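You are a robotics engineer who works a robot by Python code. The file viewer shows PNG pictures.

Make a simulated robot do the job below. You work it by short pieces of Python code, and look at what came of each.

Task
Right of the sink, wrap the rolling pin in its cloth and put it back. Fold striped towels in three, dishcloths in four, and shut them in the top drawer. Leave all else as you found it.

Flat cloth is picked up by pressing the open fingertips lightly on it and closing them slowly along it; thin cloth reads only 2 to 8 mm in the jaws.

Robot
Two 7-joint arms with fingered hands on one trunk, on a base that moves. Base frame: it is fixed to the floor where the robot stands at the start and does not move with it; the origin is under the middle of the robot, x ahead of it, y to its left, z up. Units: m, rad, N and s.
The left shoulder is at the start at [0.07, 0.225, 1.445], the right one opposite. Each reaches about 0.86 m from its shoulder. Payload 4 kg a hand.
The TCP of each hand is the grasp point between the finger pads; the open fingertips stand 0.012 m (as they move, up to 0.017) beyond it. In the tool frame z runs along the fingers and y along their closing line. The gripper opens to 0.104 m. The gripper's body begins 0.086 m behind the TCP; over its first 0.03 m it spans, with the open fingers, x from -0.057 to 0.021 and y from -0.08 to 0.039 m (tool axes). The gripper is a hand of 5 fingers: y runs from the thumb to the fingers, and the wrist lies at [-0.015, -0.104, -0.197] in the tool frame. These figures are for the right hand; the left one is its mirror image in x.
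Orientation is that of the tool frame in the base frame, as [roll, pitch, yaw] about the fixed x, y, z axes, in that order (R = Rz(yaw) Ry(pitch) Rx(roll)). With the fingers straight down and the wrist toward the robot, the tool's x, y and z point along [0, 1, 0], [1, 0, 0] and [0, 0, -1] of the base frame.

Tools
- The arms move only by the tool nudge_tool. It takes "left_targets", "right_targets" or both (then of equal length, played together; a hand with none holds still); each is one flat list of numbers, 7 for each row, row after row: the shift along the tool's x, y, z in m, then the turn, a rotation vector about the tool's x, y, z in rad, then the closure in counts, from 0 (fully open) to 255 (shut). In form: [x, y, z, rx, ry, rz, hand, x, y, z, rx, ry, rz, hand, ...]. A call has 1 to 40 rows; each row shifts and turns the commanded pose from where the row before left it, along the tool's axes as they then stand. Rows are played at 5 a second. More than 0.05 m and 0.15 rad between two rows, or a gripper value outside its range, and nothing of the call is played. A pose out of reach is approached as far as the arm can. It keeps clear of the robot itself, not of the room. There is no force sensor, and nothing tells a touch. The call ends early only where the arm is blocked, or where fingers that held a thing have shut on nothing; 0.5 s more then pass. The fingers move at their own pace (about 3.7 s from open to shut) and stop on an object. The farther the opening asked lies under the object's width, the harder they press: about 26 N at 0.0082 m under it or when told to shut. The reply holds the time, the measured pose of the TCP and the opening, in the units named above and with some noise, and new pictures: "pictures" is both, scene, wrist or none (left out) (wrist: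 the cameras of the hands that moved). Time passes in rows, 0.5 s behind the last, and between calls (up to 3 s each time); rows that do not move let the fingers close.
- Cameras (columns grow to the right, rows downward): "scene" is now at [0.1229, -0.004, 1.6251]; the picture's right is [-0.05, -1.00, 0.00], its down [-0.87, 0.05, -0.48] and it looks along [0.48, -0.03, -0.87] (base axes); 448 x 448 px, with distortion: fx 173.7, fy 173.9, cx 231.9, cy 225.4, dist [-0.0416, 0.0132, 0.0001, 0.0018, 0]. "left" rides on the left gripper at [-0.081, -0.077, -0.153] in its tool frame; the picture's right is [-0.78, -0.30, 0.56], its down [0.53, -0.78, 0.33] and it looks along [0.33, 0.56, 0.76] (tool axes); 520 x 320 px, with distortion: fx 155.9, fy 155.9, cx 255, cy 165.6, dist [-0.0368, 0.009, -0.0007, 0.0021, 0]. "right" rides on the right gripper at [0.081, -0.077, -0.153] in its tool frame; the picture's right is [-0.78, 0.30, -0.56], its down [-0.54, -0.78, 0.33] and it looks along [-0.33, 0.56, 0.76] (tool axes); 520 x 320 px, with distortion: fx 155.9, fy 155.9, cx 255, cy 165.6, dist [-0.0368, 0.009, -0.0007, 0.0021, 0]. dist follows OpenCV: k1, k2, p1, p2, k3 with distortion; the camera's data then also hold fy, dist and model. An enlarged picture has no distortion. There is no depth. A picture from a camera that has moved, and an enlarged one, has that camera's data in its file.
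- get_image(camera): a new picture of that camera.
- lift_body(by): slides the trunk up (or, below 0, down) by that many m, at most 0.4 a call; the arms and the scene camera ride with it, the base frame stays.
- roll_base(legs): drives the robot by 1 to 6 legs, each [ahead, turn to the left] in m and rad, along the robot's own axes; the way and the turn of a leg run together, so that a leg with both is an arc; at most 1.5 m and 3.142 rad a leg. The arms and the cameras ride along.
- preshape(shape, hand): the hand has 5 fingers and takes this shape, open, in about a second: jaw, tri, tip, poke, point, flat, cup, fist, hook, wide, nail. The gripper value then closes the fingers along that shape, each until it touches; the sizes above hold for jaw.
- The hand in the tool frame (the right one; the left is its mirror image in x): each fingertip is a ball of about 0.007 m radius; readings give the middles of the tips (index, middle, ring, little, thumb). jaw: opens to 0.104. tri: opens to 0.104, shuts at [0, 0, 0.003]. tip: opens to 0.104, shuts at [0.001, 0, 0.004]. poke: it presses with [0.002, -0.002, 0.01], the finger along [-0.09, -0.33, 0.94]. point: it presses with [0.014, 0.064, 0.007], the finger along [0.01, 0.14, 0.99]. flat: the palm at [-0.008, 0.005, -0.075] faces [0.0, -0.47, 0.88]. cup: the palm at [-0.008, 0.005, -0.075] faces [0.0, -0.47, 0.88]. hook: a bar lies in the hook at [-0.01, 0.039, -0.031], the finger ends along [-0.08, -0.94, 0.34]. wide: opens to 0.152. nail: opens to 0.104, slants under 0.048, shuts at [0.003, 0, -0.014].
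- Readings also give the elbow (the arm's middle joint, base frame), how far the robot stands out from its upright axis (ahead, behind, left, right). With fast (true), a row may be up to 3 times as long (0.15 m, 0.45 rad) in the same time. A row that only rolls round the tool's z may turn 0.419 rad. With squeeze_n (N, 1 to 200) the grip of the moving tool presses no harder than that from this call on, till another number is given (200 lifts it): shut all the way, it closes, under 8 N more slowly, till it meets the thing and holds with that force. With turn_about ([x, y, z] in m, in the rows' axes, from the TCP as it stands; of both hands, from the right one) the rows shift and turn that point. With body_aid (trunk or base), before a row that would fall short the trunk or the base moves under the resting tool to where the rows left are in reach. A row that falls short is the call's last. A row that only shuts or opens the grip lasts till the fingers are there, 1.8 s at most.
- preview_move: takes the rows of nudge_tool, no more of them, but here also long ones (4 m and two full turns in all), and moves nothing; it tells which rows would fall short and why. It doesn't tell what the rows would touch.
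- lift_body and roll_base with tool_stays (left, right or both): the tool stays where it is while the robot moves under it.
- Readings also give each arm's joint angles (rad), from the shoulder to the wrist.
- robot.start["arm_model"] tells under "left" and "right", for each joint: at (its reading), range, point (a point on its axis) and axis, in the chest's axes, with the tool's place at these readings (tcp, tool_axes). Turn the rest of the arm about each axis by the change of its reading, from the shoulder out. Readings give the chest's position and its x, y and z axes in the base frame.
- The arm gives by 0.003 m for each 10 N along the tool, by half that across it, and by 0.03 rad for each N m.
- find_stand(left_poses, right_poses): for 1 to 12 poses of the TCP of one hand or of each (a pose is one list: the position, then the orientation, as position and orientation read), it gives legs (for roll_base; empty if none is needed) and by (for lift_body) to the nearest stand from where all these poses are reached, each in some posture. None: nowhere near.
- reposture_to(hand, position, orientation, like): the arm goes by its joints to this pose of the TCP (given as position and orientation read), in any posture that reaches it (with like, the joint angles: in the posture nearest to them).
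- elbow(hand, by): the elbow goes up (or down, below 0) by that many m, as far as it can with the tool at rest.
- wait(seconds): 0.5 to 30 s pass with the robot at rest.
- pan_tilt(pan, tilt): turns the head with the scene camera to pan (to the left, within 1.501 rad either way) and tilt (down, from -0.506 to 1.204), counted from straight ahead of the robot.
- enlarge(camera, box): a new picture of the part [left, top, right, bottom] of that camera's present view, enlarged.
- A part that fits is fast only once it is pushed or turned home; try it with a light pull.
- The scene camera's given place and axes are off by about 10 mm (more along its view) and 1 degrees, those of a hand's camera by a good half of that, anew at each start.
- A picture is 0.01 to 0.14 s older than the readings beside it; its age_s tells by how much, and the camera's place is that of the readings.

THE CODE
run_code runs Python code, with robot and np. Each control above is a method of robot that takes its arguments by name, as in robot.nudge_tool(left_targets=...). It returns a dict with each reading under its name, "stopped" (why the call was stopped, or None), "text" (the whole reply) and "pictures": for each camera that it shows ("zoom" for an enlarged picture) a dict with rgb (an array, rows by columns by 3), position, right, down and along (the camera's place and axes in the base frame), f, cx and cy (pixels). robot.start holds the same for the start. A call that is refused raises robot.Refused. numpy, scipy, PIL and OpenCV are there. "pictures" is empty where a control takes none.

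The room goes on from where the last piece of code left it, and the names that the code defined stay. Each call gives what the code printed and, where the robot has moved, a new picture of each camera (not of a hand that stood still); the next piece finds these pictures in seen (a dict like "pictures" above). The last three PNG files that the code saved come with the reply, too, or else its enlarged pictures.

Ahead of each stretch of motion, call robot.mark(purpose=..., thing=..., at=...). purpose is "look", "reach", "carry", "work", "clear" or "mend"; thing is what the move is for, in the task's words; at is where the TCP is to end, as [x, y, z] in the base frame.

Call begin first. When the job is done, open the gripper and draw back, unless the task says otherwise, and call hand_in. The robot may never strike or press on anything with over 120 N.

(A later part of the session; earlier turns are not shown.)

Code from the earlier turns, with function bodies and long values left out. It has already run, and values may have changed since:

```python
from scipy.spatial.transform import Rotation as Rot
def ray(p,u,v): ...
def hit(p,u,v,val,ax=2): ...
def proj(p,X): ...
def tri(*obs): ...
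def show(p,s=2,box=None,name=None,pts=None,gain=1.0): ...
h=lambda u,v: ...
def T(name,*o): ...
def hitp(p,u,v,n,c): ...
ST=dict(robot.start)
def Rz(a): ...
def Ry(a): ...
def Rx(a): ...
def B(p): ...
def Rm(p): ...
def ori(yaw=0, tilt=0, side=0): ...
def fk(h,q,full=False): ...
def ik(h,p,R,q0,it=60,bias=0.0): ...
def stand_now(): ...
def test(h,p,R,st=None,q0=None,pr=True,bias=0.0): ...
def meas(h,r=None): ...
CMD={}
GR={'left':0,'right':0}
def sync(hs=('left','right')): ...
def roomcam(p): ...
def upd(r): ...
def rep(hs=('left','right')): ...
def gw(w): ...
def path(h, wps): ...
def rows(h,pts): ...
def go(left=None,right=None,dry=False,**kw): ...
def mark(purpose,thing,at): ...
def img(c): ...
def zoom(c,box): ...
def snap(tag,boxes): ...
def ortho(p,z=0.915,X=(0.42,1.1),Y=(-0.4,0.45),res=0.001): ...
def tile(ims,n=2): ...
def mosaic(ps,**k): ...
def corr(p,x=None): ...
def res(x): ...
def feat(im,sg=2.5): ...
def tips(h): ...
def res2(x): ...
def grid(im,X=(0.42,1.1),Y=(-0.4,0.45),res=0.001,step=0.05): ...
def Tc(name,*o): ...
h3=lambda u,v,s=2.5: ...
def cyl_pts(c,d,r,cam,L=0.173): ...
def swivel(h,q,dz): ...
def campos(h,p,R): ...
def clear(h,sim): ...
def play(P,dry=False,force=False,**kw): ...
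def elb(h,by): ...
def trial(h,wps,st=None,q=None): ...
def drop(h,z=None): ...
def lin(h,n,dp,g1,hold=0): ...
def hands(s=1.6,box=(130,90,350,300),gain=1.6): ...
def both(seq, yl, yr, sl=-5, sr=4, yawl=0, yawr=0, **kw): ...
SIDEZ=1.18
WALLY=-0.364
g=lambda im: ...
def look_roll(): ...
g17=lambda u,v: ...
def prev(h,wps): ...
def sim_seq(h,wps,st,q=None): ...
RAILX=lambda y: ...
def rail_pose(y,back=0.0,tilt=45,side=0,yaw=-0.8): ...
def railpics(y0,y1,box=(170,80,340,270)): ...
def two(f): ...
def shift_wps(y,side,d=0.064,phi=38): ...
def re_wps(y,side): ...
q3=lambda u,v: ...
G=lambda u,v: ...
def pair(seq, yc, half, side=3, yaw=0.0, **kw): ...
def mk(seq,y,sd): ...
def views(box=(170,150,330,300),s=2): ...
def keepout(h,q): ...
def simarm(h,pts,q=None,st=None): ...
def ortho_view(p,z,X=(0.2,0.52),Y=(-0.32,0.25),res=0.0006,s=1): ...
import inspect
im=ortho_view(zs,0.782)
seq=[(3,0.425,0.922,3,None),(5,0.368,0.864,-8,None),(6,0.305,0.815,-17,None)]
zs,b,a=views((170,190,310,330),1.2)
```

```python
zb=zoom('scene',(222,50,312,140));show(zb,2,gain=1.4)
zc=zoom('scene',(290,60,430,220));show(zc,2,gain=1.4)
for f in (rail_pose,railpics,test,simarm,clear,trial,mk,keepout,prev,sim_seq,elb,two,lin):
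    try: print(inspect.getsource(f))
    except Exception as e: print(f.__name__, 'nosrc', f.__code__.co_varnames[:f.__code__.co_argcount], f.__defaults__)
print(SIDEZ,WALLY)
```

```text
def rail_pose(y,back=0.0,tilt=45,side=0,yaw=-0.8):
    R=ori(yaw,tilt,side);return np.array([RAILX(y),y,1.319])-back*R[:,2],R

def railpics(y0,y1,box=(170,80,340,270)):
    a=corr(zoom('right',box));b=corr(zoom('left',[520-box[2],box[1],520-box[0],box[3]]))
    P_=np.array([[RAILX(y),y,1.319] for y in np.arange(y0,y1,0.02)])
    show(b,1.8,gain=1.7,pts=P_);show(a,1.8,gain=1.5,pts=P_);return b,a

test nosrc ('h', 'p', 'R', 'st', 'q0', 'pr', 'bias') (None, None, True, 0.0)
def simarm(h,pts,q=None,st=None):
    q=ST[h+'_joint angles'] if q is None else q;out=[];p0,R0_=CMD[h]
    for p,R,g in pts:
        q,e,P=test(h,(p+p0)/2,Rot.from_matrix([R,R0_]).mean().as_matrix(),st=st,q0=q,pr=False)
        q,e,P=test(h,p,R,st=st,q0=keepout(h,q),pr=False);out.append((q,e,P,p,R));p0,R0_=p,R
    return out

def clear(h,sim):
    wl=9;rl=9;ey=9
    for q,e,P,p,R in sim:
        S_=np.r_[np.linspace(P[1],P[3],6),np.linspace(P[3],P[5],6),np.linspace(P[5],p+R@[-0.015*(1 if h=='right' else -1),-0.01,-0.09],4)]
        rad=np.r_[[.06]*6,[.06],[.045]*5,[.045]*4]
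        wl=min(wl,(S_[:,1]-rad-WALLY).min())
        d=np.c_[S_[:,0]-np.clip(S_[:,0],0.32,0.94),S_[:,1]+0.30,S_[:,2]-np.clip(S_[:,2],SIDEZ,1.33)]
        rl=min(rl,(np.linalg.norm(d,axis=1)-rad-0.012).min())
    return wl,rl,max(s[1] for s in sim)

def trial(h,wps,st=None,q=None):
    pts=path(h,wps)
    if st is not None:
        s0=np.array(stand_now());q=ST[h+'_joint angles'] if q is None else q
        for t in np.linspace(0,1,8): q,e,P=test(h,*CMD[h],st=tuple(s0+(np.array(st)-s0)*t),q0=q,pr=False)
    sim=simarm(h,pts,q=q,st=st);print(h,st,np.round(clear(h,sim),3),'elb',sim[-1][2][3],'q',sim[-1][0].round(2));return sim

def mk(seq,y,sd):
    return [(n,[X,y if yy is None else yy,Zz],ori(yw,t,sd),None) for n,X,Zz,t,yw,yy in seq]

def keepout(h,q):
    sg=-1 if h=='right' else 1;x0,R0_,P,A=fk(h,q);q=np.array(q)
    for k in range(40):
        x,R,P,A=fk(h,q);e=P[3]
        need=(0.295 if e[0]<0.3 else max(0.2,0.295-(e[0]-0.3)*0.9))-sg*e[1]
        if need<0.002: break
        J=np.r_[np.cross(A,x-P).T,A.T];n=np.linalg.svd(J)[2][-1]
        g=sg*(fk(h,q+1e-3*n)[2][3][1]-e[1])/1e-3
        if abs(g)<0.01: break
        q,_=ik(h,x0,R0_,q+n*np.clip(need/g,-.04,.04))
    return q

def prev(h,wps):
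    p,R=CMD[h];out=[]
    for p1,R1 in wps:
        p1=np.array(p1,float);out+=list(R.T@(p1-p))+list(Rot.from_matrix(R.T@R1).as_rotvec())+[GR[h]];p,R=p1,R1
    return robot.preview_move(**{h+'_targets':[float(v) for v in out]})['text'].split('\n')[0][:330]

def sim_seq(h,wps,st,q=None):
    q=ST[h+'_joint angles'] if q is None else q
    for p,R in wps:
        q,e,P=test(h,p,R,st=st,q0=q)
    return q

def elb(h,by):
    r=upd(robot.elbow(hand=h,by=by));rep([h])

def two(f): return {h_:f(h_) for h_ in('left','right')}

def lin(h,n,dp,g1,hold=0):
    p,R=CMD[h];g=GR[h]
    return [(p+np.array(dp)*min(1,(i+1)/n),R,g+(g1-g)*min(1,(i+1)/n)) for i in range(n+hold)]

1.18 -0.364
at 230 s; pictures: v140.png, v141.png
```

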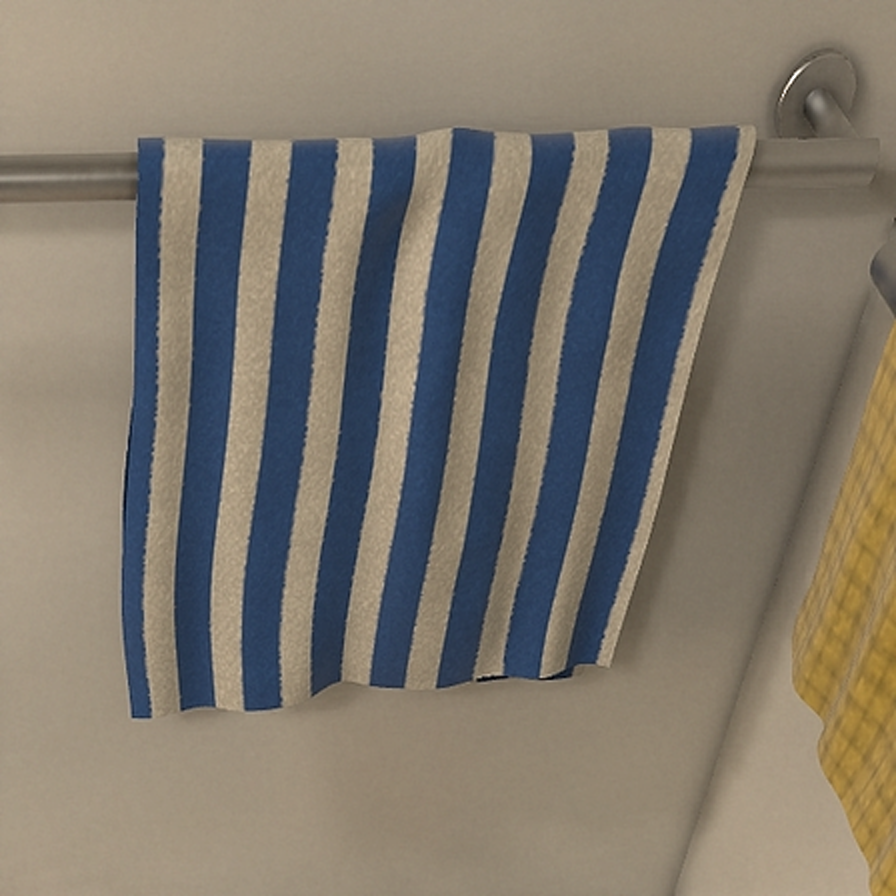

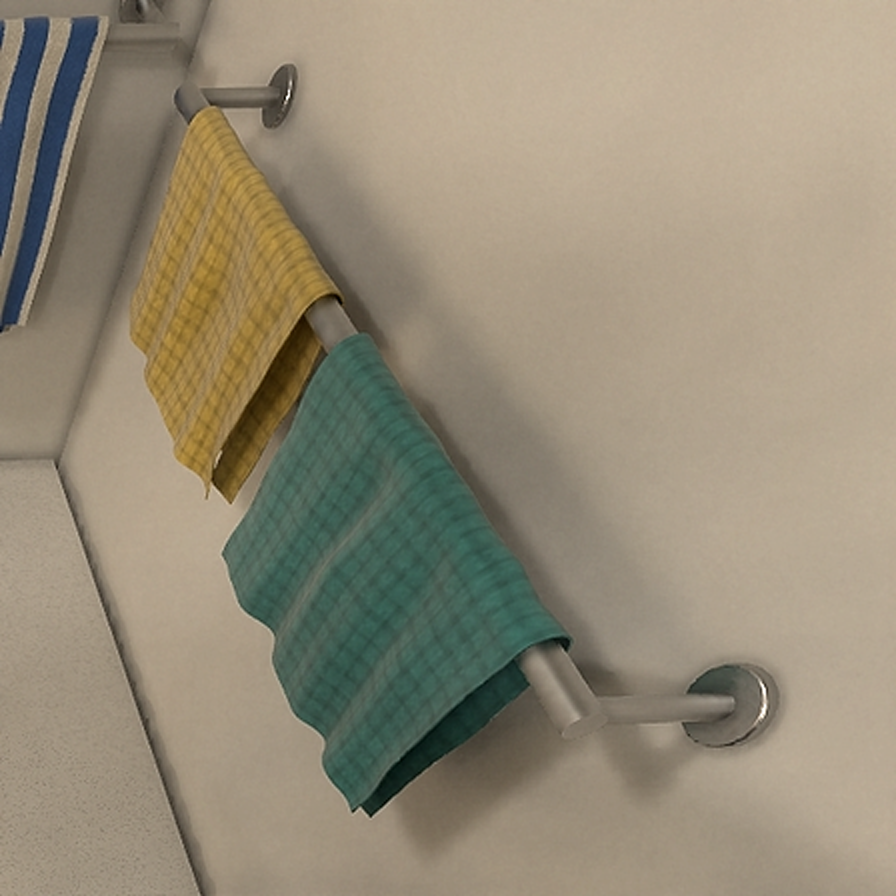

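```python
cz=corr(zb)
for u,v,X in((138,140,1.038),(755,128,1.034),(131,717,1.026),(611,665,1.022),(420,688,1.024),(560,680,1.045)):
    print(np.round(hit(cz,*h(u,v),X,ax=0),4))
cc=corr(zc)
for u,v in((205,108),(340,300),(365,335),(570,643)):
    print('top',np.round(hit(cc,*h(u,v),1.327,ax=2),4))
for u,v,Y in((130,318,-0.288),(207,497,-0.286),(231,502,-0.308),(222,552,-0.285),(352,810,-0.28),(370,816,-0.30)):
    print('hem',np.round(hit(cc,*h(u,v),Y,ax=1),4))
print(stand_now())
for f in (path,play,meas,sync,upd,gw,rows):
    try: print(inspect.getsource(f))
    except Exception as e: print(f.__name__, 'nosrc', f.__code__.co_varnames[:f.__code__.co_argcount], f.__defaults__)
```

```text
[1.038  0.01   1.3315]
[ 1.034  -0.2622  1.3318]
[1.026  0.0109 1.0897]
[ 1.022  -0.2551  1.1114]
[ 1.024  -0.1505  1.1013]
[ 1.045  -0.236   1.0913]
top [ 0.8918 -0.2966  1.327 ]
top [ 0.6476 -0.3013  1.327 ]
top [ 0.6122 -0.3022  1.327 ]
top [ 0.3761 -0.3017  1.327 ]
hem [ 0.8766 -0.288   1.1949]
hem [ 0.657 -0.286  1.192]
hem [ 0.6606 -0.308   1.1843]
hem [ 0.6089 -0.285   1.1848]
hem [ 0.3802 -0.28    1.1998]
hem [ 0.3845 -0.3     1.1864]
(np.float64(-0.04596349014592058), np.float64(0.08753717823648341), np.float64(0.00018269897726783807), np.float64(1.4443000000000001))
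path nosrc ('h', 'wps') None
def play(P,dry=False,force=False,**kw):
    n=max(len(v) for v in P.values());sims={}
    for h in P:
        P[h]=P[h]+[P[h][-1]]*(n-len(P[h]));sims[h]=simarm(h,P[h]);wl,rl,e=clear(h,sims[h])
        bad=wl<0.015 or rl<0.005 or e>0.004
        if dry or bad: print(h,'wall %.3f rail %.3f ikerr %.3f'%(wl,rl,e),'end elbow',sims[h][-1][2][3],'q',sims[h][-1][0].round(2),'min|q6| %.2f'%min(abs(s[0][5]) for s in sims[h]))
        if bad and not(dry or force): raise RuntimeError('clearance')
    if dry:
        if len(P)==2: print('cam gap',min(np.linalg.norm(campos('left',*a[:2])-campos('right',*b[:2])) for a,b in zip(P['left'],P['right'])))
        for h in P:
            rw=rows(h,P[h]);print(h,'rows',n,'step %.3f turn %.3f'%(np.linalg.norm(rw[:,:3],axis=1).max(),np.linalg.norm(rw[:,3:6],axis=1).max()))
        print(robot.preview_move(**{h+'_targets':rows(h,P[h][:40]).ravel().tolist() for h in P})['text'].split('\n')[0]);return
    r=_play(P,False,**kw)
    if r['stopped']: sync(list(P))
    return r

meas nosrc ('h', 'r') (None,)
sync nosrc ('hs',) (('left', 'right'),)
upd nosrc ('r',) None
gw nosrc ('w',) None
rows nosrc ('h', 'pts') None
at 230 s; pictures: none, as the robot has not moved
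```

```python
def arc(st,d,t):
    x,y,th,z=st
    if abs(t)<1e-6: return (x+d*np.cos(th),y+d*np.sin(th),th,z)
    r=d/t
    return (x+r*(np.sin(th+t)-np.sin(th)),y-r*(np.cos(th+t)-np.cos(th)),th+t,z)
s0=tuple(float(v) for v in stand_now())
def carried(hh,p,R,sa,sb):
    # where a tool pose ends when it rides with the base from stand sa to stand sb
    Q=Rz(sb[2]-sa[2]);return Q@(np.array(p)-[sa[0],sa[1],0])+[sb[0],sb[1],sb[3]-sa[3]],Q@R
for d,t in((0.25,0),(0.25,-0.1),(0.25,-0.2),(0.24,-0.3),(0.22,-0.2)):
    st=arc(s0,d,t);print(np.round(st,3))
    for hh,y,sd,yw in(('left',-0.012,-3,-0.8),('left',-0.012,-3,-8),('right',-0.238,3,-0.8),('right',-0.238,3,-8)):
        q=ST[hh+'_joint angles'];p0,R0=carried(hh,*CMD[hh],s0,st);p1,R1=rail_pose(y,0,45,sd,yw)
        from scipy.spatial.transform import Slerp
        sl=Slerp([0,1],Rot.from_matrix([R0,R1]));sim=[]
        for k in np.linspace(0,1,25):
            p=p0+(p1-p0)*np.array([k,k,min(1,k*1.3)]);R=sl(k).as_matrix()
            q,e,P=test(hh,p,R,st=st,q0=q,pr=False);sim.append((q,e,P,p,R))
        print('  ',hh,yw,np.round(clear(hh,sim),3),'end',np.round(clear(hh,sim[-1:]),3),'elb',P[3].round(3),'q',q.round(2))
```

```text
[0.204 0.088 0.    1.444]
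   left -0.8 [0.328 0.256 0.   ] end [0.328 0.256 0.   ] elb [0.586 0.214 1.401] q [ 1.42 -0.24 -1.43  0.52 -0.05 -0.7   1.51]
   left -8 [0.336 0.265 0.   ] end [0.336 0.265 0.   ] elb [0.593 0.243 1.395] q [ 1.41 -0.15 -1.4   0.62 -0.03 -0.59  1.43]
   right -0.8 [ 0.045 -0.03   0.   ] end [ 0.059 -0.013  0.   ] elb [ 0.534 -0.241  1.268] q [ 0.91  0.33 -0.12  1.11  0.46 -0.59 -0.08]
   right -8 [ 0.057 -0.018  0.   ] end [0.071 0.005 0.   ] elb [ 0.535 -0.223  1.261] q [ 0.9   0.27 -0.1   1.15  0.14 -0.61  0.16]
[ 0.204  0.075 -0.1    1.444]
   left -0.8 [0.328 0.256 0.   ] end [0.328 0.256 0.   ] elb [0.619 0.248 1.39 ] q [ 1.4   0.02 -1.42  0.84 -0.05 -0.86  1.49]
   left -8 [0.336 0.265 0.   ] end [0.336 0.265 0.   ] elb [0.62  0.271 1.385] q [ 1.38  0.09 -1.38  0.9  -0.03 -0.72  1.43]
   right -0.8 [ 0.042 -0.034  0.   ] end [ 0.059 -0.015  0.   ] elb [ 0.527 -0.243  1.286] q [ 1.    0.19 -0.2   0.98  0.43 -0.53 -0.09]
   right -8 [ 0.053 -0.022  0.   ] end [0.071 0.003 0.   ] elb [ 0.528 -0.225  1.279] q [ 0.98  0.14 -0.18  1.02  0.08 -0.55  0.19]
[ 0.202  0.063 -0.2    1.444]
   left -0.8 [0.328 0.256 0.   ] end [0.328 0.256 0.   ] elb [0.641 0.266 1.385] q [ 1.37  0.25 -1.4   1.06 -0.05 -0.95  1.49]
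   left -8 [0.336 0.265 0.   ] end [0.336 0.265 0.   ] elb [0.639 0.287 1.38 ] q [ 1.36  0.31 -1.37  1.1  -0.02 -0.8   1.43]
   right -0.8 [ 0.038 -0.038  0.   ] end [ 0.059 -0.017  0.   ] elb [ 0.52  -0.245  1.311] q [ 1.1   0.06 -0.28  0.8   0.43 -0.44 -0.1 ]
   right -8 [ 0.049 -0.026  0.   ] end [0.071 0.002 0.   ] elb [ 0.52  -0.226  1.304] q [ 1.07 -0.   -0.24  0.84  0.03 -0.47  0.22]
[ 0.19   0.052 -0.3    1.444]
   left -0.8 [0.328 0.256 0.   ] end [0.328 0.256 0.   ] elb [0.647 0.271 1.383] q [ 1.36  0.43 -1.38  1.17 -0.04 -0.98  1.49]
   left -8 [0.331 0.259 0.   ] end [0.336 0.265 0.   ] elb [0.645 0.291 1.379] q [ 1.34  0.49 -1.35  1.21 -0.01 -0.83  1.44]
   right -0.8 [ 0.029 -0.039  0.   ] end [0.059 0.007 0.   ] elb [ 0.512 -0.234  1.384] q [ 1.33 -0.12 -0.4   0.32  0.79 -0.22 -0.39]
   right -8 [ 0.029 -0.031  0.   ] end [0.071 0.015 0.   ] elb [ 0.51  -0.219  1.368] q [ 1.28 -0.17 -0.28  0.41 -0.03 -0.26  0.29]
[ 0.173  0.066 -0.2    1.444]
   left -0.8 [0.328 0.256 0.   ] end [0.328 0.256 0.   ] elb [0.61  0.24  1.391] q [ 1.4   0.16 -1.4   0.84 -0.04 -0.82  1.49]
   left -8 [0.336 0.265 0.   ] end [0.336 0.265 0.   ] elb [0.611 0.262 1.386] q [ 1.38  0.23 -1.36  0.89 -0.02 -0.68  1.42]
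   right -0.8 [ 0.042 -0.033  0.   ] end [0.059 0.007 0.   ] elb [ 0.513 -0.23   1.37 ] q [ 1.29  0.01 -0.34  0.41  0.74 -0.26 -0.37]
   right -8 [ 0.052 -0.022  0.   ] end [0.071 0.015 0.   ] elb [ 0.512 -0.214  1.356] q [ 1.24 -0.04 -0.24  0.49  0.05 -0.3   0.21]
at 230 s; pictures: none, as the robot has not moved
```

```python
st1=arc(s0,0.25,0)
YL,YR=-0.006,-0.228
def pre(hh,y,sd,yw,back=0.06):
    p,R=rail_pose(y,back,45,sd,yw);return carried(hh,p-[0.02,0,0],R,st1,s0)
for yw in(-5,-10):
    pl,Rl=pre('left',YL,-3,yw);pr,Rr=pre('right',YR,3,yw)
    WL=[(6,[0.40,0.135,1.06],ori(-2,10,-3),None),(7,[0.55,0.07,1.26],ori(yw*.7,32,-3),None),(7,pl,Rl,gw(0.042))]
    WR=[(6,[0.40,-0.135,1.06],ori(-2,10,3),None),(7,[0.55,-0.165,1.26],ori(yw*.7,32,3),None),(7,pr,Rr,gw(0.042))]
    go(left=WL,right=WR,dry=True)
    for hh,W,y,sd in(('left',WL,YL,-3),('right',WR,YR,3)):
        sim=simarm(hh,path(hh,W));q=sim[-1][0];out=[]
        for b_ in(0.06,0.03,0):
            p,R=rail_pose(y,b_,45,sd,yw);q,e,P=test(hh,p,R,st=st1,q0=q,pr=False);out.append((q,e,P,p,R))
        print(hh,np.round(clear(hh,out),3),P[3].round(3),P[5].round(3),q.round(2))
```

```text
left wall 0.345 rail 0.281 ikerr 0.000 end elbow [0.3514 0.3066 1.4003] q [ 1.43  0.04 -1.39  1.14  0.03 -0.97  1.39] min|q6| 0.97
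right wall 0.060 rail 0.002 ikerr 0.000 end elbow [ 0.2603 -0.2435  1.2392] q [ 0.79  0.33 -0.08  1.51  0.23 -0.85  0.15] min|q6| 0.85
cam gap 0.08328967220185624
left rows 20 step 0.041 turn 0.069
right rows 20 step 0.040 turn 0.069
every row is in reach
left [0.339 0.267 0.   ] [0.593 0.24  1.395] [0.828 0.038 1.384] [ 1.41 -0.16 -1.41  0.62 -0.05 -0.65  1.46]
right [ 0.065 -0.011  0.   ] [ 0.535 -0.227  1.262] [ 0.821 -0.235  1.384] [ 0.9   0.28 -0.12  1.15  0.24 -0.6   0.1 ]
left wall 0.355 rail 0.290 ikerr 0.000 end elbow [0.3511 0.3246 1.3993] q [ 1.42  0.1  -1.38  1.17  0.07 -0.87  1.35] min|q6| 0.87
right wall 0.074 rail 0.019 ikerr 0.000 end elbow [ 0.2639 -0.227   1.2355] q [ 0.79  0.28 -0.08  1.52  0.06 -0.89  0.25] min|q6| 0.89
cam gap 0.08675858417045783
left rows 20 step 0.041 turn 0.069
right rows 20 step 0.039 turn 0.069
every row is in reach
left [0.345 0.273 0.   ] [0.596 0.256 1.393] [0.833 0.056 1.384] [ 1.4  -0.11 -1.39  0.67 -0.01 -0.56  1.41]
right [0.081 0.005 0.   ] [ 0.537 -0.213  1.259] [ 0.821 -0.216  1.384] [ 0.89  0.24 -0.11  1.17  0.03 -0.63  0.25]
at 230 s; pictures: scene
```

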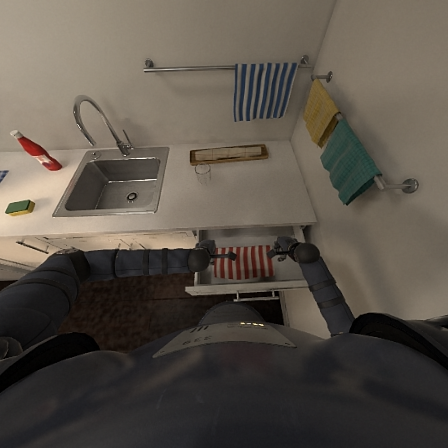

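```python
for legs in([(0.252,0.05)],[(0.125,0.3),(0.13,-0.36)]):
    st1=s0
    for d,t in legs: st1=arc(st1,d,t)
    print(np.round(st1,3))
    ywl,ywr=-5,-10
    pl,Rl=pre('left',YL,-3,ywl);pr,Rr=pre('right',YR,3,ywr)
    WL=[(6,[0.40,0.135,1.06],ori(-2,10,-3),None),(7,[0.55,0.06,1.26],ori(ywl*.7,32,-3),None),(7,pl,Rl,gw(0.042))]
    WR=[(6,[0.40,-0.13,1.06],ori(-4,10,3),None),(7,[0.55,-0.165,1.26],ori(-12,32,3),None),(7,pr,Rr,gw(0.042))]
    go(left=WL,right=WR,dry=True)
    for hh,W,y,sd,yw in(('left',WL,YL,-3,ywl),('right',WR,YR,3,ywr)):
        sim=simarm(hh,path(hh,W));q=sim[-1][0];out=[]
        for b_ in(0.06,0.03,0):
            p,R=rail_pose(y,b_,45,sd,yw);q,e,P=test(hh,p,R,st=st1,q0=q,pr=False);out.append((q,e,P,p,R))
        print(hh,np.round(clear(hh,out),3),P[3].round(3),P[5].round(3),q.round(2))
print(robot.start['arm_model']['right'])
```

```text
[0.206 0.094 0.05  1.444]
left wall 0.304 rail 0.241 ikerr 0.000 end elbow [0.3516 0.2768 1.4204] q [ 1.49 -0.05 -1.5   1.05  0.09 -0.93  1.47] min|q6| 0.93
right wall 0.047 rail -0.004 ikerr 0.000 end elbow [ 0.2499 -0.2483  1.2301] q [ 0.75  0.34 -0.03  1.58  0.09 -0.91  0.25] min|q6| 0.91
cam gap 0.05909460016597399
left rows 20 step 0.042 turn 0.069
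right rows 20 step 0.040 turn 0.070
every row is in reach
left [0.339 0.267 0.   ] [0.576 0.218 1.408] [0.828 0.038 1.384] [ 1.45 -0.31 -1.52  0.42  0.03 -0.56  1.52]
right [0.082 0.006 0.   ] [ 0.541 -0.212  1.25 ] [ 0.821 -0.216  1.384] [ 0.84  0.3  -0.06  1.24  0.06 -0.66  0.23]
[ 0.206  0.122 -0.06   1.444]
left wall 0.354 rail 0.289 ikerr 0.000 end elbow [0.3514 0.305  1.4006] q [ 1.43  0.04 -1.39  1.12  0.02 -1.02  1.41] min|q6| 1.02
right wall 0.076 rail 0.014 ikerr 0.000 end elbow [ 0.2731 -0.2275  1.2467] q [ 0.84  0.28 -0.11  1.44  0.14 -0.83  0.21] min|q6| 0.83
cam gap 0.06159847511837431
left rows 20 step 0.041 turn 0.069
right rows 20 step 0.042 turn 0.070
every row is in reach
left [0.339 0.267 0.   ] [0.603 0.252 1.396] [0.828 0.038 1.384] [ 1.41 -0.16 -1.41  0.61 -0.06 -0.7   1.48]
right [0.084 0.021 0.   ] [ 0.531 -0.196  1.274] [ 0.821 -0.216  1.384] [ 0.95  0.23 -0.14  1.06  0.12 -0.57  0.18]
{'at': [-0.2337, 0.22637, 0.08081, 2.04657, 0.22427, -1.17199, 0.03543], 'range': [[-1.15192, 2.96706], [-0.40143, 2.56563], [-2.56563, 2.56563], [0.03491, 2.51327], [-2.86234, 2.86234], [-2.00713, 2.00713], [-3.00197, 3.00197]], 'point': [[0.0698, -0.155, 0.0001], [0.0698, -0.225, 0.0001], [0.0475, -0.2472, -0.0938], [0.0149, -0.3006, -0.317], [0.1159, -0.3021, -0.3116], [0.3202, -0.2951, -0.26], [0.3533, -0.2951, -0.3039]], 'axis': [[0.0, -1.0, 0.0], [-0.9728, 0.0, 0.2315], [-0.2256, -0.2245, -0.948], [-0.0267, -0.9713, 0.2363], [0.969, 0.0329, 0.2448], [0.0285, -0.9994, 0.0212], [0.6024, 0.0002, -0.7982]], 'slides': [False, False, False, False, False, False, False], 'tcp': [0.4247, -0.2801, -0.4571], 'tool_axes': [[-0.0003, 1.0, 0.0001], [1.0, 0.0003, 0.0007], [0.0007, 0.0001, -1.0]]}
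at 230 s; pictures: scene
```

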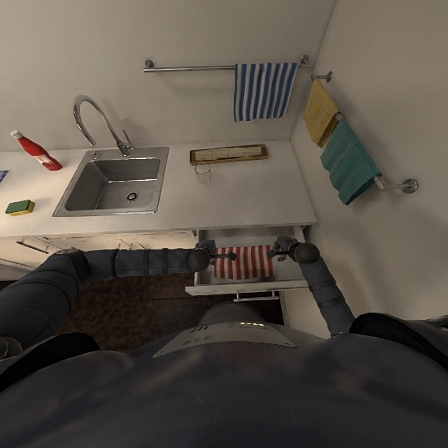

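```python
legs=[(0.125,0.36),(0.13,-0.44)]
st1=s0
for d,t in legs: st1=arc(st1,d,t)
print(np.round(st1,3))
WL=[(5,[0.385,0.14,1.05],ori(-1,8,-3),None),(7,[0.53,0.105,1.24],ori(-2,30,-3),gw(0.042))]
WR=[(5,[0.385,-0.13,1.05],ori(-3,8,3),None),(7,[0.53,-0.15,1.24],ori(-7,30,3),gw(0.042))]
print(carried('left',WL[-1][1],WL[-1][2],s0,st1)[0],carried('right',WR[-1][1],WR[-1][2],s0,st1)[0])
mark('reach','blue striped towel',[0.78,-0.03,1.24])
go(left=WL,right=WR)
r=upd(robot.roll_base(legs=[list(l) for l in legs]));print(r['stopped']);sync();rep();print(np.round(stand_now(),3))
```

```text
[ 0.204  0.128 -0.08   1.444]
[0.7796 0.0992 1.24  ] [ 0.7592 -0.155   1.24  ]
left p [0.5293 0.1045 1.2405] dp(mm) [-0.7 -0.5  0.5] dR [ 0.005  0.003 -0.006] w 0.0406 elb [0.306 0.444 1.335] q [ 1.19  0.47 -1.45  2.02  0.09 -1.48  1.47]
right p [ 0.5296 -0.151   1.2402] dp(mm) [-0.4 -1.   0.2] dR [ 0.005  0.001 -0.005] w 0.0409 elb [ 0.127 -0.214  1.14 ] q [ 0.26  0.24 -0.09  2.2   0.01 -1.29  0.33]
None
left p [0.7784 0.0989 1.2399] dp(mm) [0. 0. 0.] dR [0. 0. 0.] w 0.0409 elb [0.583 0.456 1.333] q [ 1.19  0.47 -1.44  2.03  0.09 -1.48  1.47]
right p [ 0.7586 -0.1556  1.2406] dp(mm) [0. 0. 0.] dR [0. 0. 0.] w 0.0409 elb [ 0.353 -0.187  1.14 ] q [ 0.26  0.24 -0.09  2.2   0.01 -1.29  0.33]
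[ 0.204  0.128 -0.08   1.444]
at 236 s; pictures: scene, right, left
```

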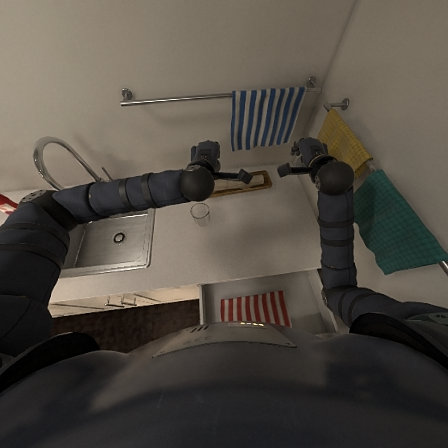

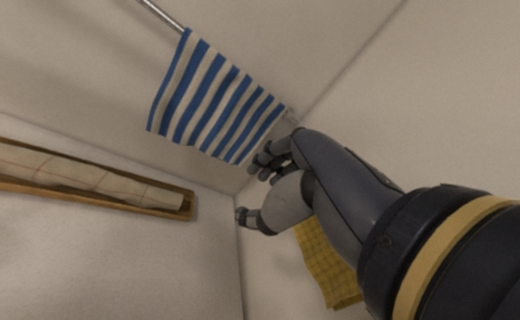

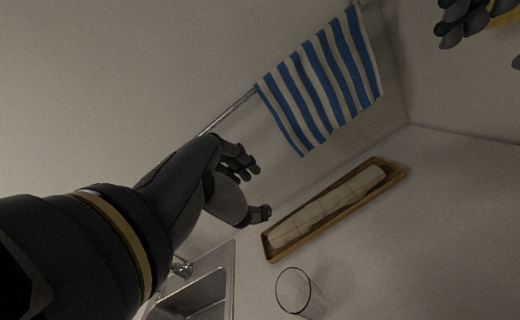

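```python
ywl,ywr=-5,-9
def RP(hh,back): return rail_pose(YL,back,45,-5,ywl) if hh=='left' else rail_pose(YR,back,45,5,ywr)
WL=[(5,[0.90,0.045,1.335],ori(-4,40,-4),None),(5,*RP('left',0.035),None)]
WR=[(5,[0.89,-0.19,1.335],ori(-10,40,4),None),(5,*RP('right',0.035),None)]
go(left=WL,right=WR,dry=True)
mark('reach','blue striped towel',[1.01,-0.117,1.344])
go(left=WL,right=WR)
b,a=railpics(-0.28,0.05)
```

```text
left wall 0.347 rail 0.278 ikerr 0.000 end elbow [0.6159 0.2962 1.4079] q [ 1.45 -0.01 -1.46  0.89  0.04 -0.83  1.49] min|q6| 0.83
right wall 0.080 rail 0.024 ikerr 0.000 end elbow [ 0.5175 -0.2045  1.2708] q [ 0.94  0.26 -0.13  1.17  0.25 -0.66  0.11] min|q6| 0.66
cam gap 0.07923128089961883
left rows 10 step 0.043 turn 0.048
right rows 10 step 0.043 turn 0.047
every row is in reach
left p [ 1.0142 -0.001   1.3439] dp(mm) [ 0.7 -0.1  0.2] dR [0.001 0.006 0.003] w 0.0409 elb [0.615 0.293 1.395] q [ 1.41 -0.02 -1.36  0.89 -0.01 -0.84  1.42]
right p [ 1.01   -0.2283  1.343 ] dp(mm) [ 0.4 -1.1 -0.7] dR [ 0.004  0.004 -0.003] w 0.0412 elb [ 0.518 -0.204  1.271] q [ 0.94  0.26 -0.13  1.18  0.25 -0.66  0.11]
at 238 s; pictures: scene, right, left, v142.png, v143.png
```

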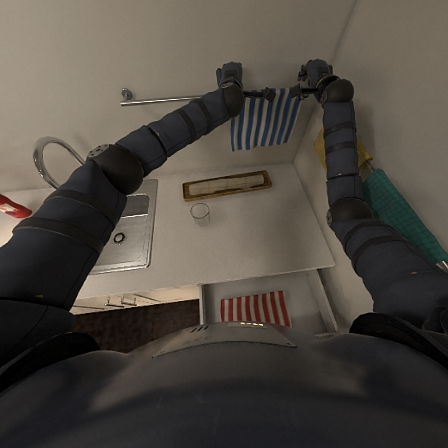

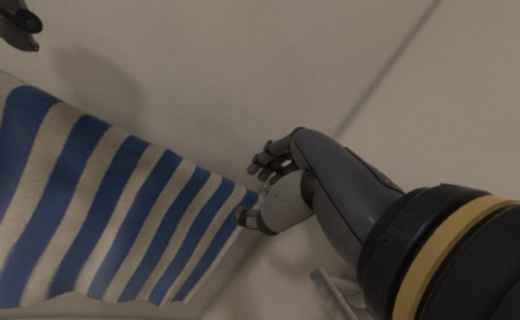

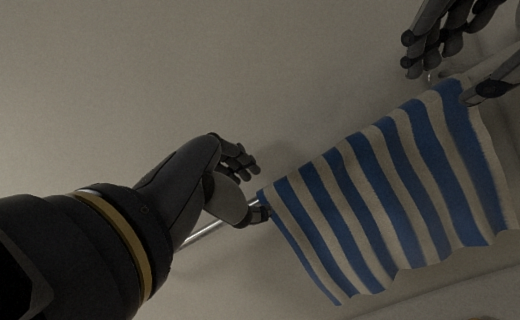

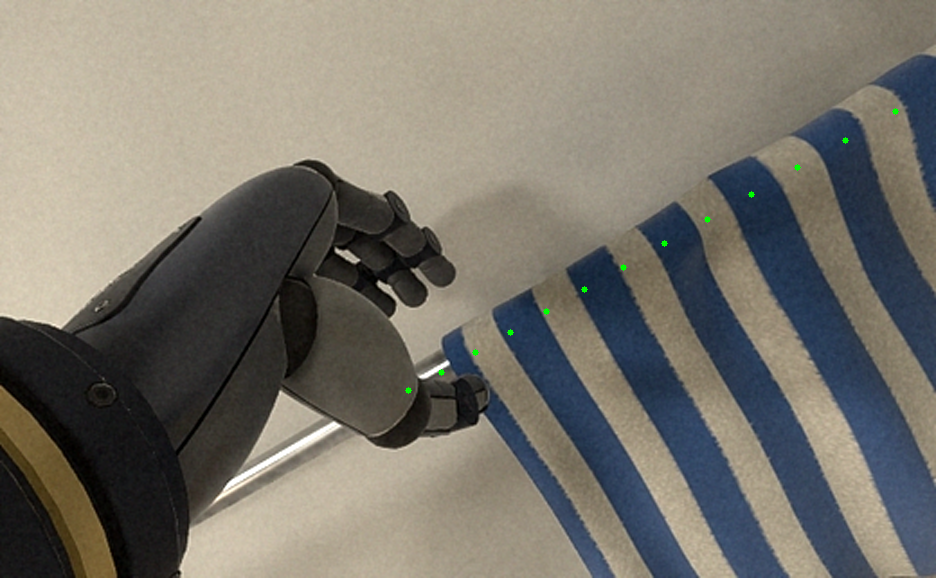

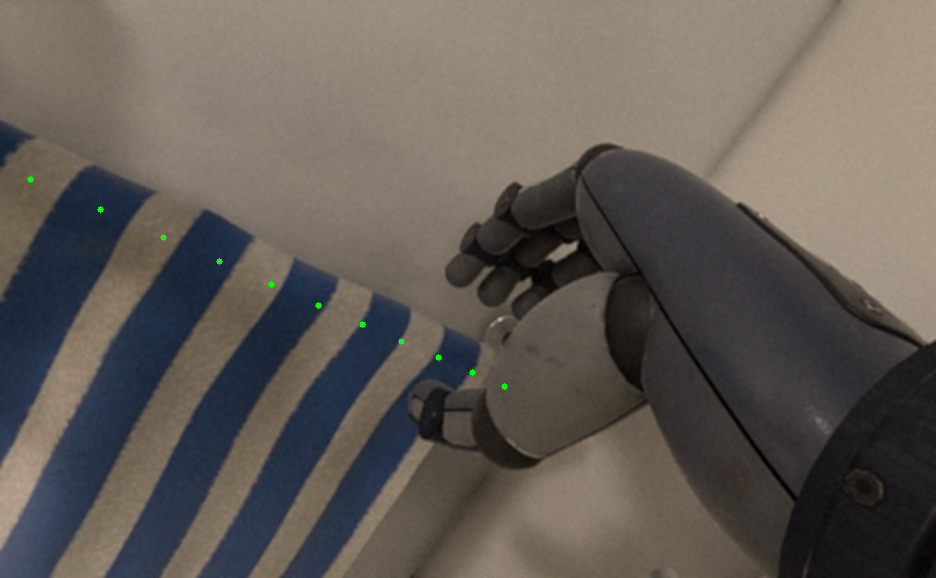

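```python
mark('reach','blue striped towel: pinch the fold on the rail',[1.036,-0.117,1.319])
def railgrab(RPf,hs=('left','right')):
    P={}
    for hh in hs:
        p0=CMD[hh][0];p1,R=RPf(hh,0.0);g0=GR[hh];g1=gw(0.016);pts=[]
        for k in (0.45,0.8,1.0): pts.append((p0+(p1-p0)*k,R,g0))
        for i in range(6): pts.append((p1,R,g0+(g1-g0)*(i+1)/6))
        P[hh]=pts
    play(P,squeeze_n=6)
def raildraw(RPf,hs=('left','right'),d=0.024):
    P={}
    for hh in hs:
        p1,R=RPf(hh,0.0);P[hh]=[(p1,R,255)]+[(RPf(hh,d*(i+1)/12)[0],R,255) for i in range(12)]
    play(P,squeeze_n=6)
railgrab(RP);raildraw(RP)
b,a=railpics(-0.28,0.05)
```

```text
left p [ 1.0383 -0.0059  1.3178] dp(mm) [ 0.6  0.1 -1.2] dR [0.001 0.006 0.003] w 0.0198 elb [0.607 0.261 1.399] q [ 1.42 -0.12 -1.46  0.64 -0.02 -0.69  1.52]
right p [ 1.0355 -0.2279  1.3187] dp(mm) [ 0.9  0.1 -0.3] dR [ 0.001  0.004 -0.002] w 0.0195 elb [ 0.529 -0.197  1.283] q [ 0.99  0.23 -0.15  1.    0.26 -0.53  0.08]
left p [ 1.0218 -0.0032  1.3352] dp(mm) [ 0.7 -0.8 -0.7] dR [0.    0.004 0.002] w 0.0143 elb [0.614 0.285 1.402] q [ 1.44 -0.05 -1.44  0.82  0.01 -0.79  1.48]
right p [ 1.0175 -0.228   1.3359] dp(mm) [ 0.  -0.6 -0. ] dR [ 0.002  0.001 -0.001] w 0.0152 elb [ 0.521 -0.202  1.274] q [ 0.95  0.25 -0.14  1.12  0.25 -0.62  0.1 ]
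at 245 s; pictures: scene, right, left, v144.png, v145.png
```

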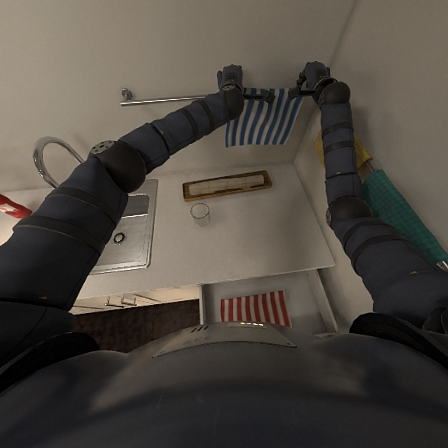

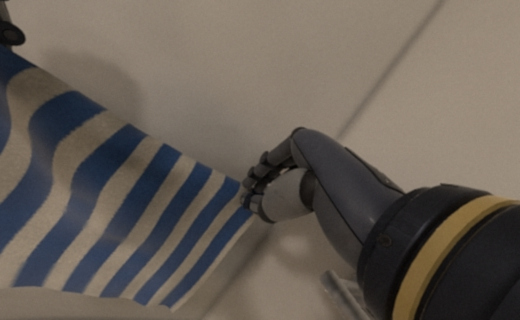

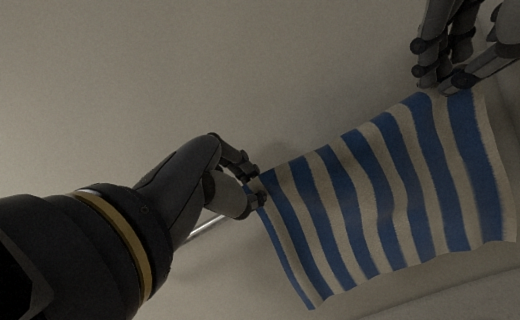

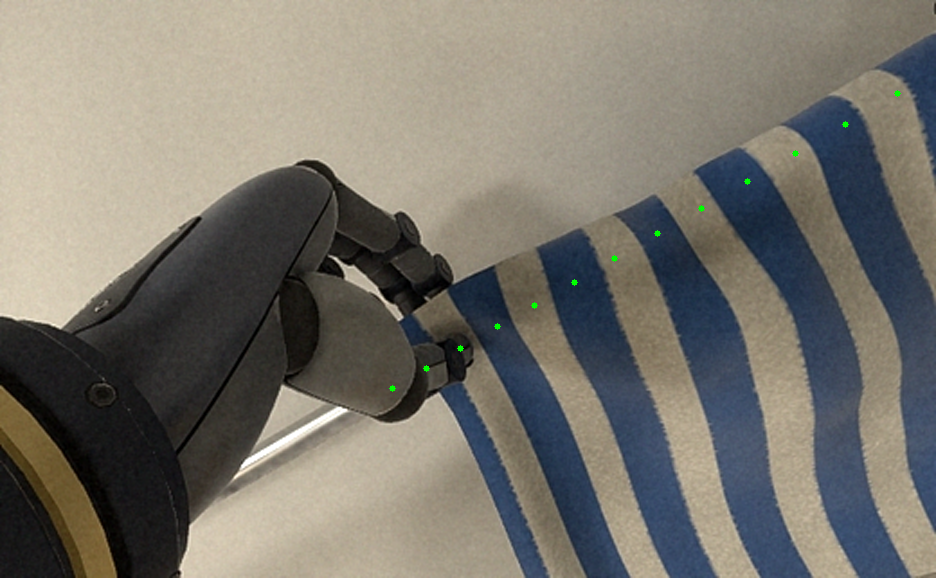

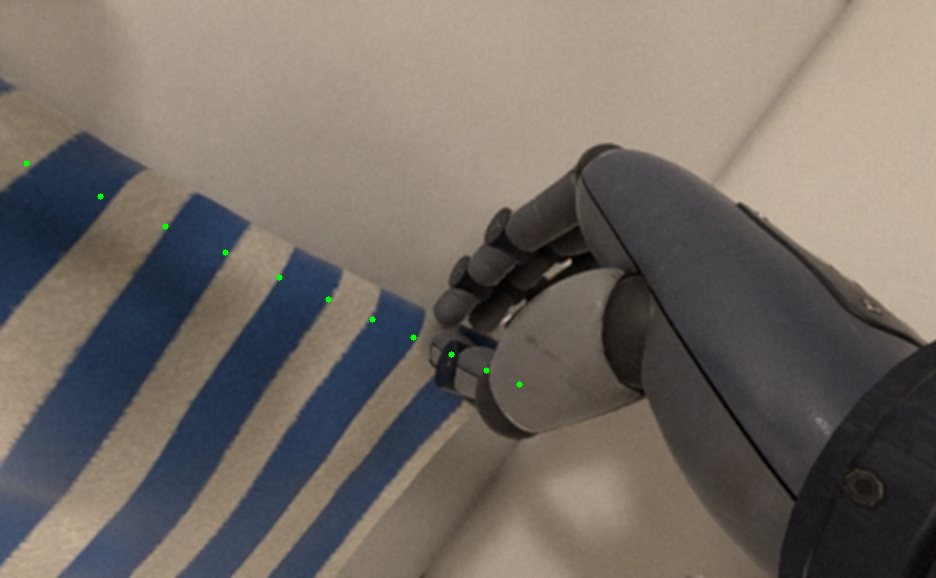

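```python
WL=[(5,[0.985,0.0,1.375],ori(-4,42,-5),None),(7,[0.885,0.015,1.405],ori(-4,32,-5),None),(8,[0.755,0.04,1.37],ori(-4,20,-5),None)]
WR=[(5,[0.982,-0.224,1.375],ori(-9,42,5),None),(7,[0.882,-0.209,1.405],ori(-9,32,5),None),(8,[0.752,-0.184,1.37],ori(-8,20,5),None)]
go(left=WL,right=WR,dry=True)
mark('carry','blue striped towel: off the rail',[0.754,-0.072,1.37])
go(left=WL[:1],right=WR[:1])
b,a=railpics(-0.28,0.05)
```

```text
left wall 0.345 rail 0.276 ikerr 0.000 end elbow [0.6201 0.384  1.4436] q [ 1.55  0.25 -1.32  1.9   0.62 -1.7   1.47] min|q6| 0.81
right wall 0.060 rail -0.016 ikerr 0.000 end elbow [ 0.4681 -0.2441  1.2342] q [ 0.75  0.39 -0.02  2.12  0.4  -1.82  0.31] min|q6| 0.64
cam gap 0.0772611779183565
left rows 20 step 0.023 turn 0.035
right rows 20 step 0.023 turn 0.035
every row is in reach
STOPPED: stopped in row 1 (right hand): the held thing left the tool; the commanded pose is now the measured one
t: 246.7
left_position: [1.0176, -0.0504, 1.3381]
left_orientation: [2.358, 0.061, 1.376]
left_width: 0.0143
left_shape: jaw
left_fingertips: [[-0.0062, 0.0103, 0.0029], [0.0111, 0.0146, 0.0034], [0.0281, 0.0086, -0.0002], [0.0433, 0.0117, -0.0114], [-0.001, -0.0104, 0.001]]
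left_joint angles: [1.436, -0.037, -1.436, 0.846, 0.016, -0.808, 1.477]
left_elbow: [0.628, 0.26, 1.403]
right_position: [1.0029, -0.2747, 1.3388]
right_orientation: [2.358, -0.063, 1.426]
right_width: 0.0
right_shape: jaw
right_fingertips: [[0.0058, 0.0037, 0.0039], [-0.0102, 0.0039, 0.0032], [-0.0274, 0.0038, -0.0009], [-0.0421, 0.0061, -0.0125], [0.0, -0.0059, 0.0033]]
right_joint angles: [0.944, 0.25, -0.134, 1.145, 0.248, -0.639, 0.103]
right_elbow: [0.51, -0.227, 1.272]
left joints allow a turn about the tool's z of: [1.047, -0.524]
right joints allow a turn about the tool's z of: [1.745, -1.222]
trunk travel left (down, up): [-0.939, 0.001]
robot x, y, heading: [0.2102, 0.1191, -0.125]
stands out: [0.86, 0.27, 0.31, 0.36]
chest position: [0.21, 0.118, 1.4441]
chest axes: [[0.992, -0.1265, -0.0001], [0.1265, 0.992, 0.0], [0.0001, 0.0, 1.0]]
head pan, tilt: [-0.054, 1.065]
stopped in row 1 (right hand): the held thing left the tool; the commanded pose is now the measured one
left p [ 1.0188 -0.0025  1.3381] dp(mm) [ 33.8  -2.5 -36.9] dR [-0.003 -0.049 -0.016] w 0.0143 elb [0.615 0.289 1.403] q [ 1.44 -0.04 -1.44  0.85  0.02 -0.81  1.48]
right p [ 1.0147 -0.2273  1.3388] dp(mm) [ 32.7  -3.3 -36.2] dR [-0.007 -0.048 -0.002] w 0.0 elb [ 0.52  -0.203  1.272] q [ 0.94  0.25 -0.13  1.14  0.25 -0.64  0.1 ]
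at 247 s; pictures: scene, right, left, v146.png, v147.png
```

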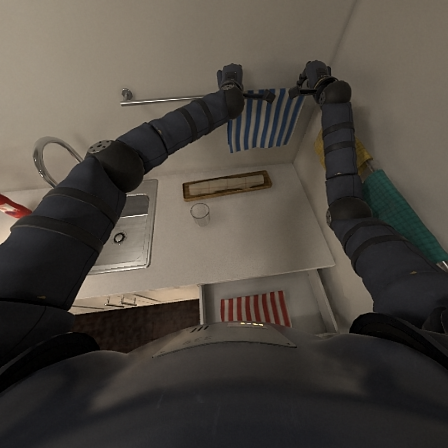

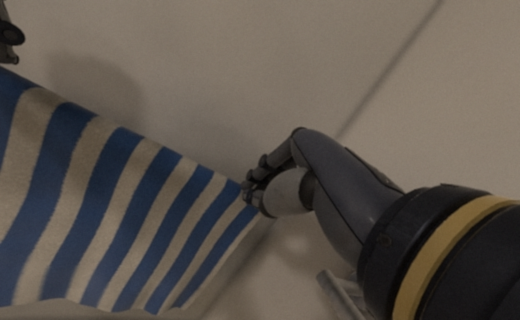

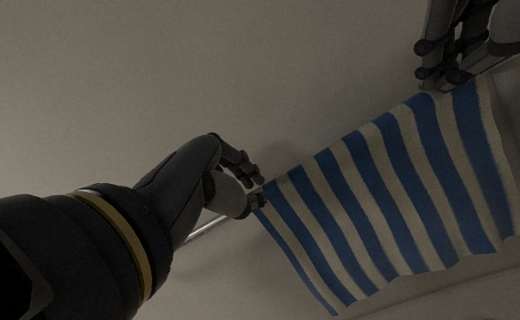

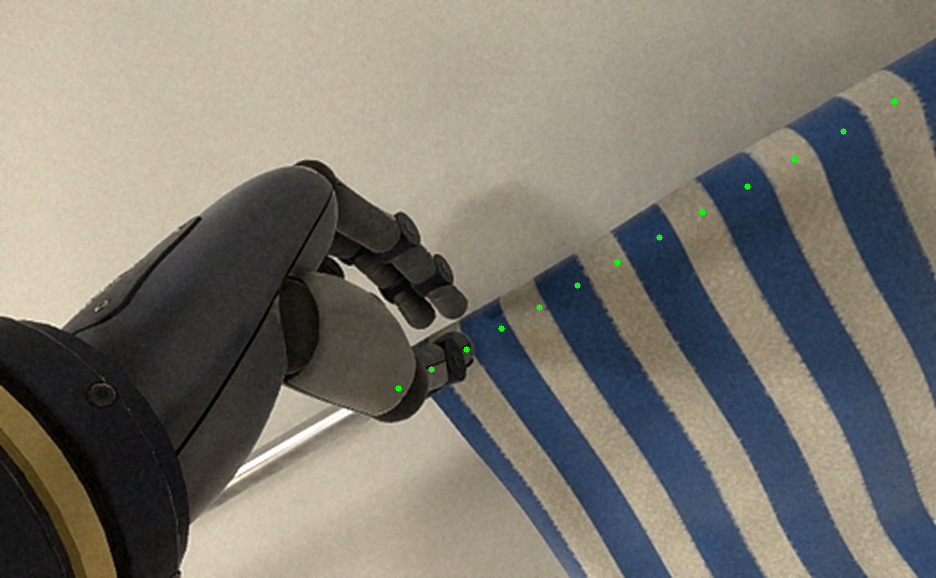

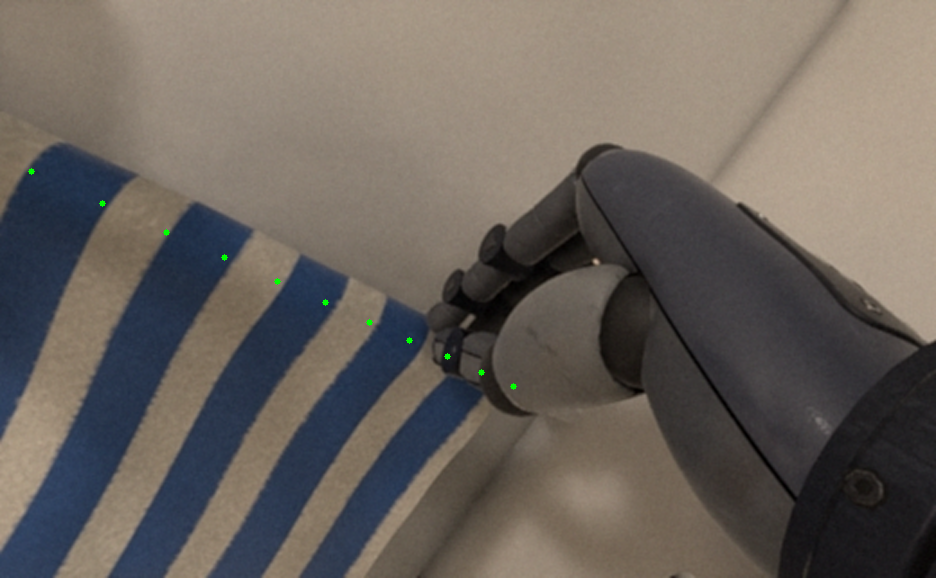

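```python
mark('mend','blue striped towel: pinch the fold again',[1.036,-0.117,1.319])
P={hh:[(RP(hh,0.030)[0],RP(hh,0)[1],gw(0.038))]*1 for hh in('left','right')}
P={hh:[(RP(hh,b_)[0],RP(hh,0)[1],gw(0.038)) for b_ in(0.030,0.031,0.031,0.030,0.028,0.024,0.016,0.007,0.0)] for hh in('left','right')}
for hh in P:
    p1,R=RP(hh,0.0)
    P[hh]+=[(p1,R,gw(w)) for w in(0.034,0.030,0.026,0.022,0.018)]
play(P,squeeze_n=6)
DRAW=[(0.004,0.018),(0.008,0.0175),(0.0105,0.0145),(0.012,0.0145),(0.0135,0.0113),(0.015,0.0113),(0.016,0.008),(0.017,0.008),(0.018,0.0045),(0.019,0.0045),(0.020,0.0),(0.021,0.0),(0.022,0.0),(0.023,0.0)]
def raildraw(RPf,hs=('left','right')):
    play({hh:[(*RPf(hh,b_),255.0 if w==0 else gw(w)) for b_,w in DRAW] for hh in hs},squeeze_n=6)
raildraw(RP)
for hh in('left','right'): print(ST[hh+'_fingertips'])
b,a=railpics(-0.28,0.05)
```

```text
left p [ 1.0374 -0.0055  1.3187] dp(mm) [-0.3  0.5 -0.3] dR [0.    0.004 0.002] w 0.0195 elb [0.608 0.262 1.397] q [ 1.42 -0.12 -1.43  0.65 -0.03 -0.69  1.51]
right p [ 1.0341 -0.2281  1.3196] dp(mm) [-0.5 -0.1  0.6] dR [ 0.     0.002 -0.   ] w 0.0229 elb [ 0.528 -0.198  1.282] q [ 0.98  0.24 -0.15  1.    0.27 -0.54  0.07]
left p [ 1.0222 -0.003   1.3351] dp(mm) [ 0.4 -0.4 -0.1] dR [0.    0.004 0.002] w 0.009 elb [0.613 0.285 1.399] q [ 1.42 -0.05 -1.42  0.82 -0.   -0.79  1.47]
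right p [ 1.0184 -0.2281  1.3354] dp(mm) [ 0.2 -0.7  0.2] dR [ 0.002  0.001 -0.001] w 0.0146 elb [ 0.521 -0.202  1.274] q [ 0.95  0.25 -0.14  1.12  0.25 -0.62  0.1 ]
[[-0.0064, 0.0087, 0.0029], [0.0106, 0.0101, 0.003], [0.0276, 0.0077, 0.0002], [0.0426, 0.0088, -0.0117], [-0.0008, -0.0058, 0.0011]]
[[0.0059, 0.0119, 0.0033], [-0.011, 0.0124, 0.0024], [-0.0268, 0.0155, 0.0001], [-0.0416, 0.012, -0.0129], [0.0012, -0.0056, -0.0006]]
at 256 s; pictures: scene, right, left, v148.png, v149.png
```

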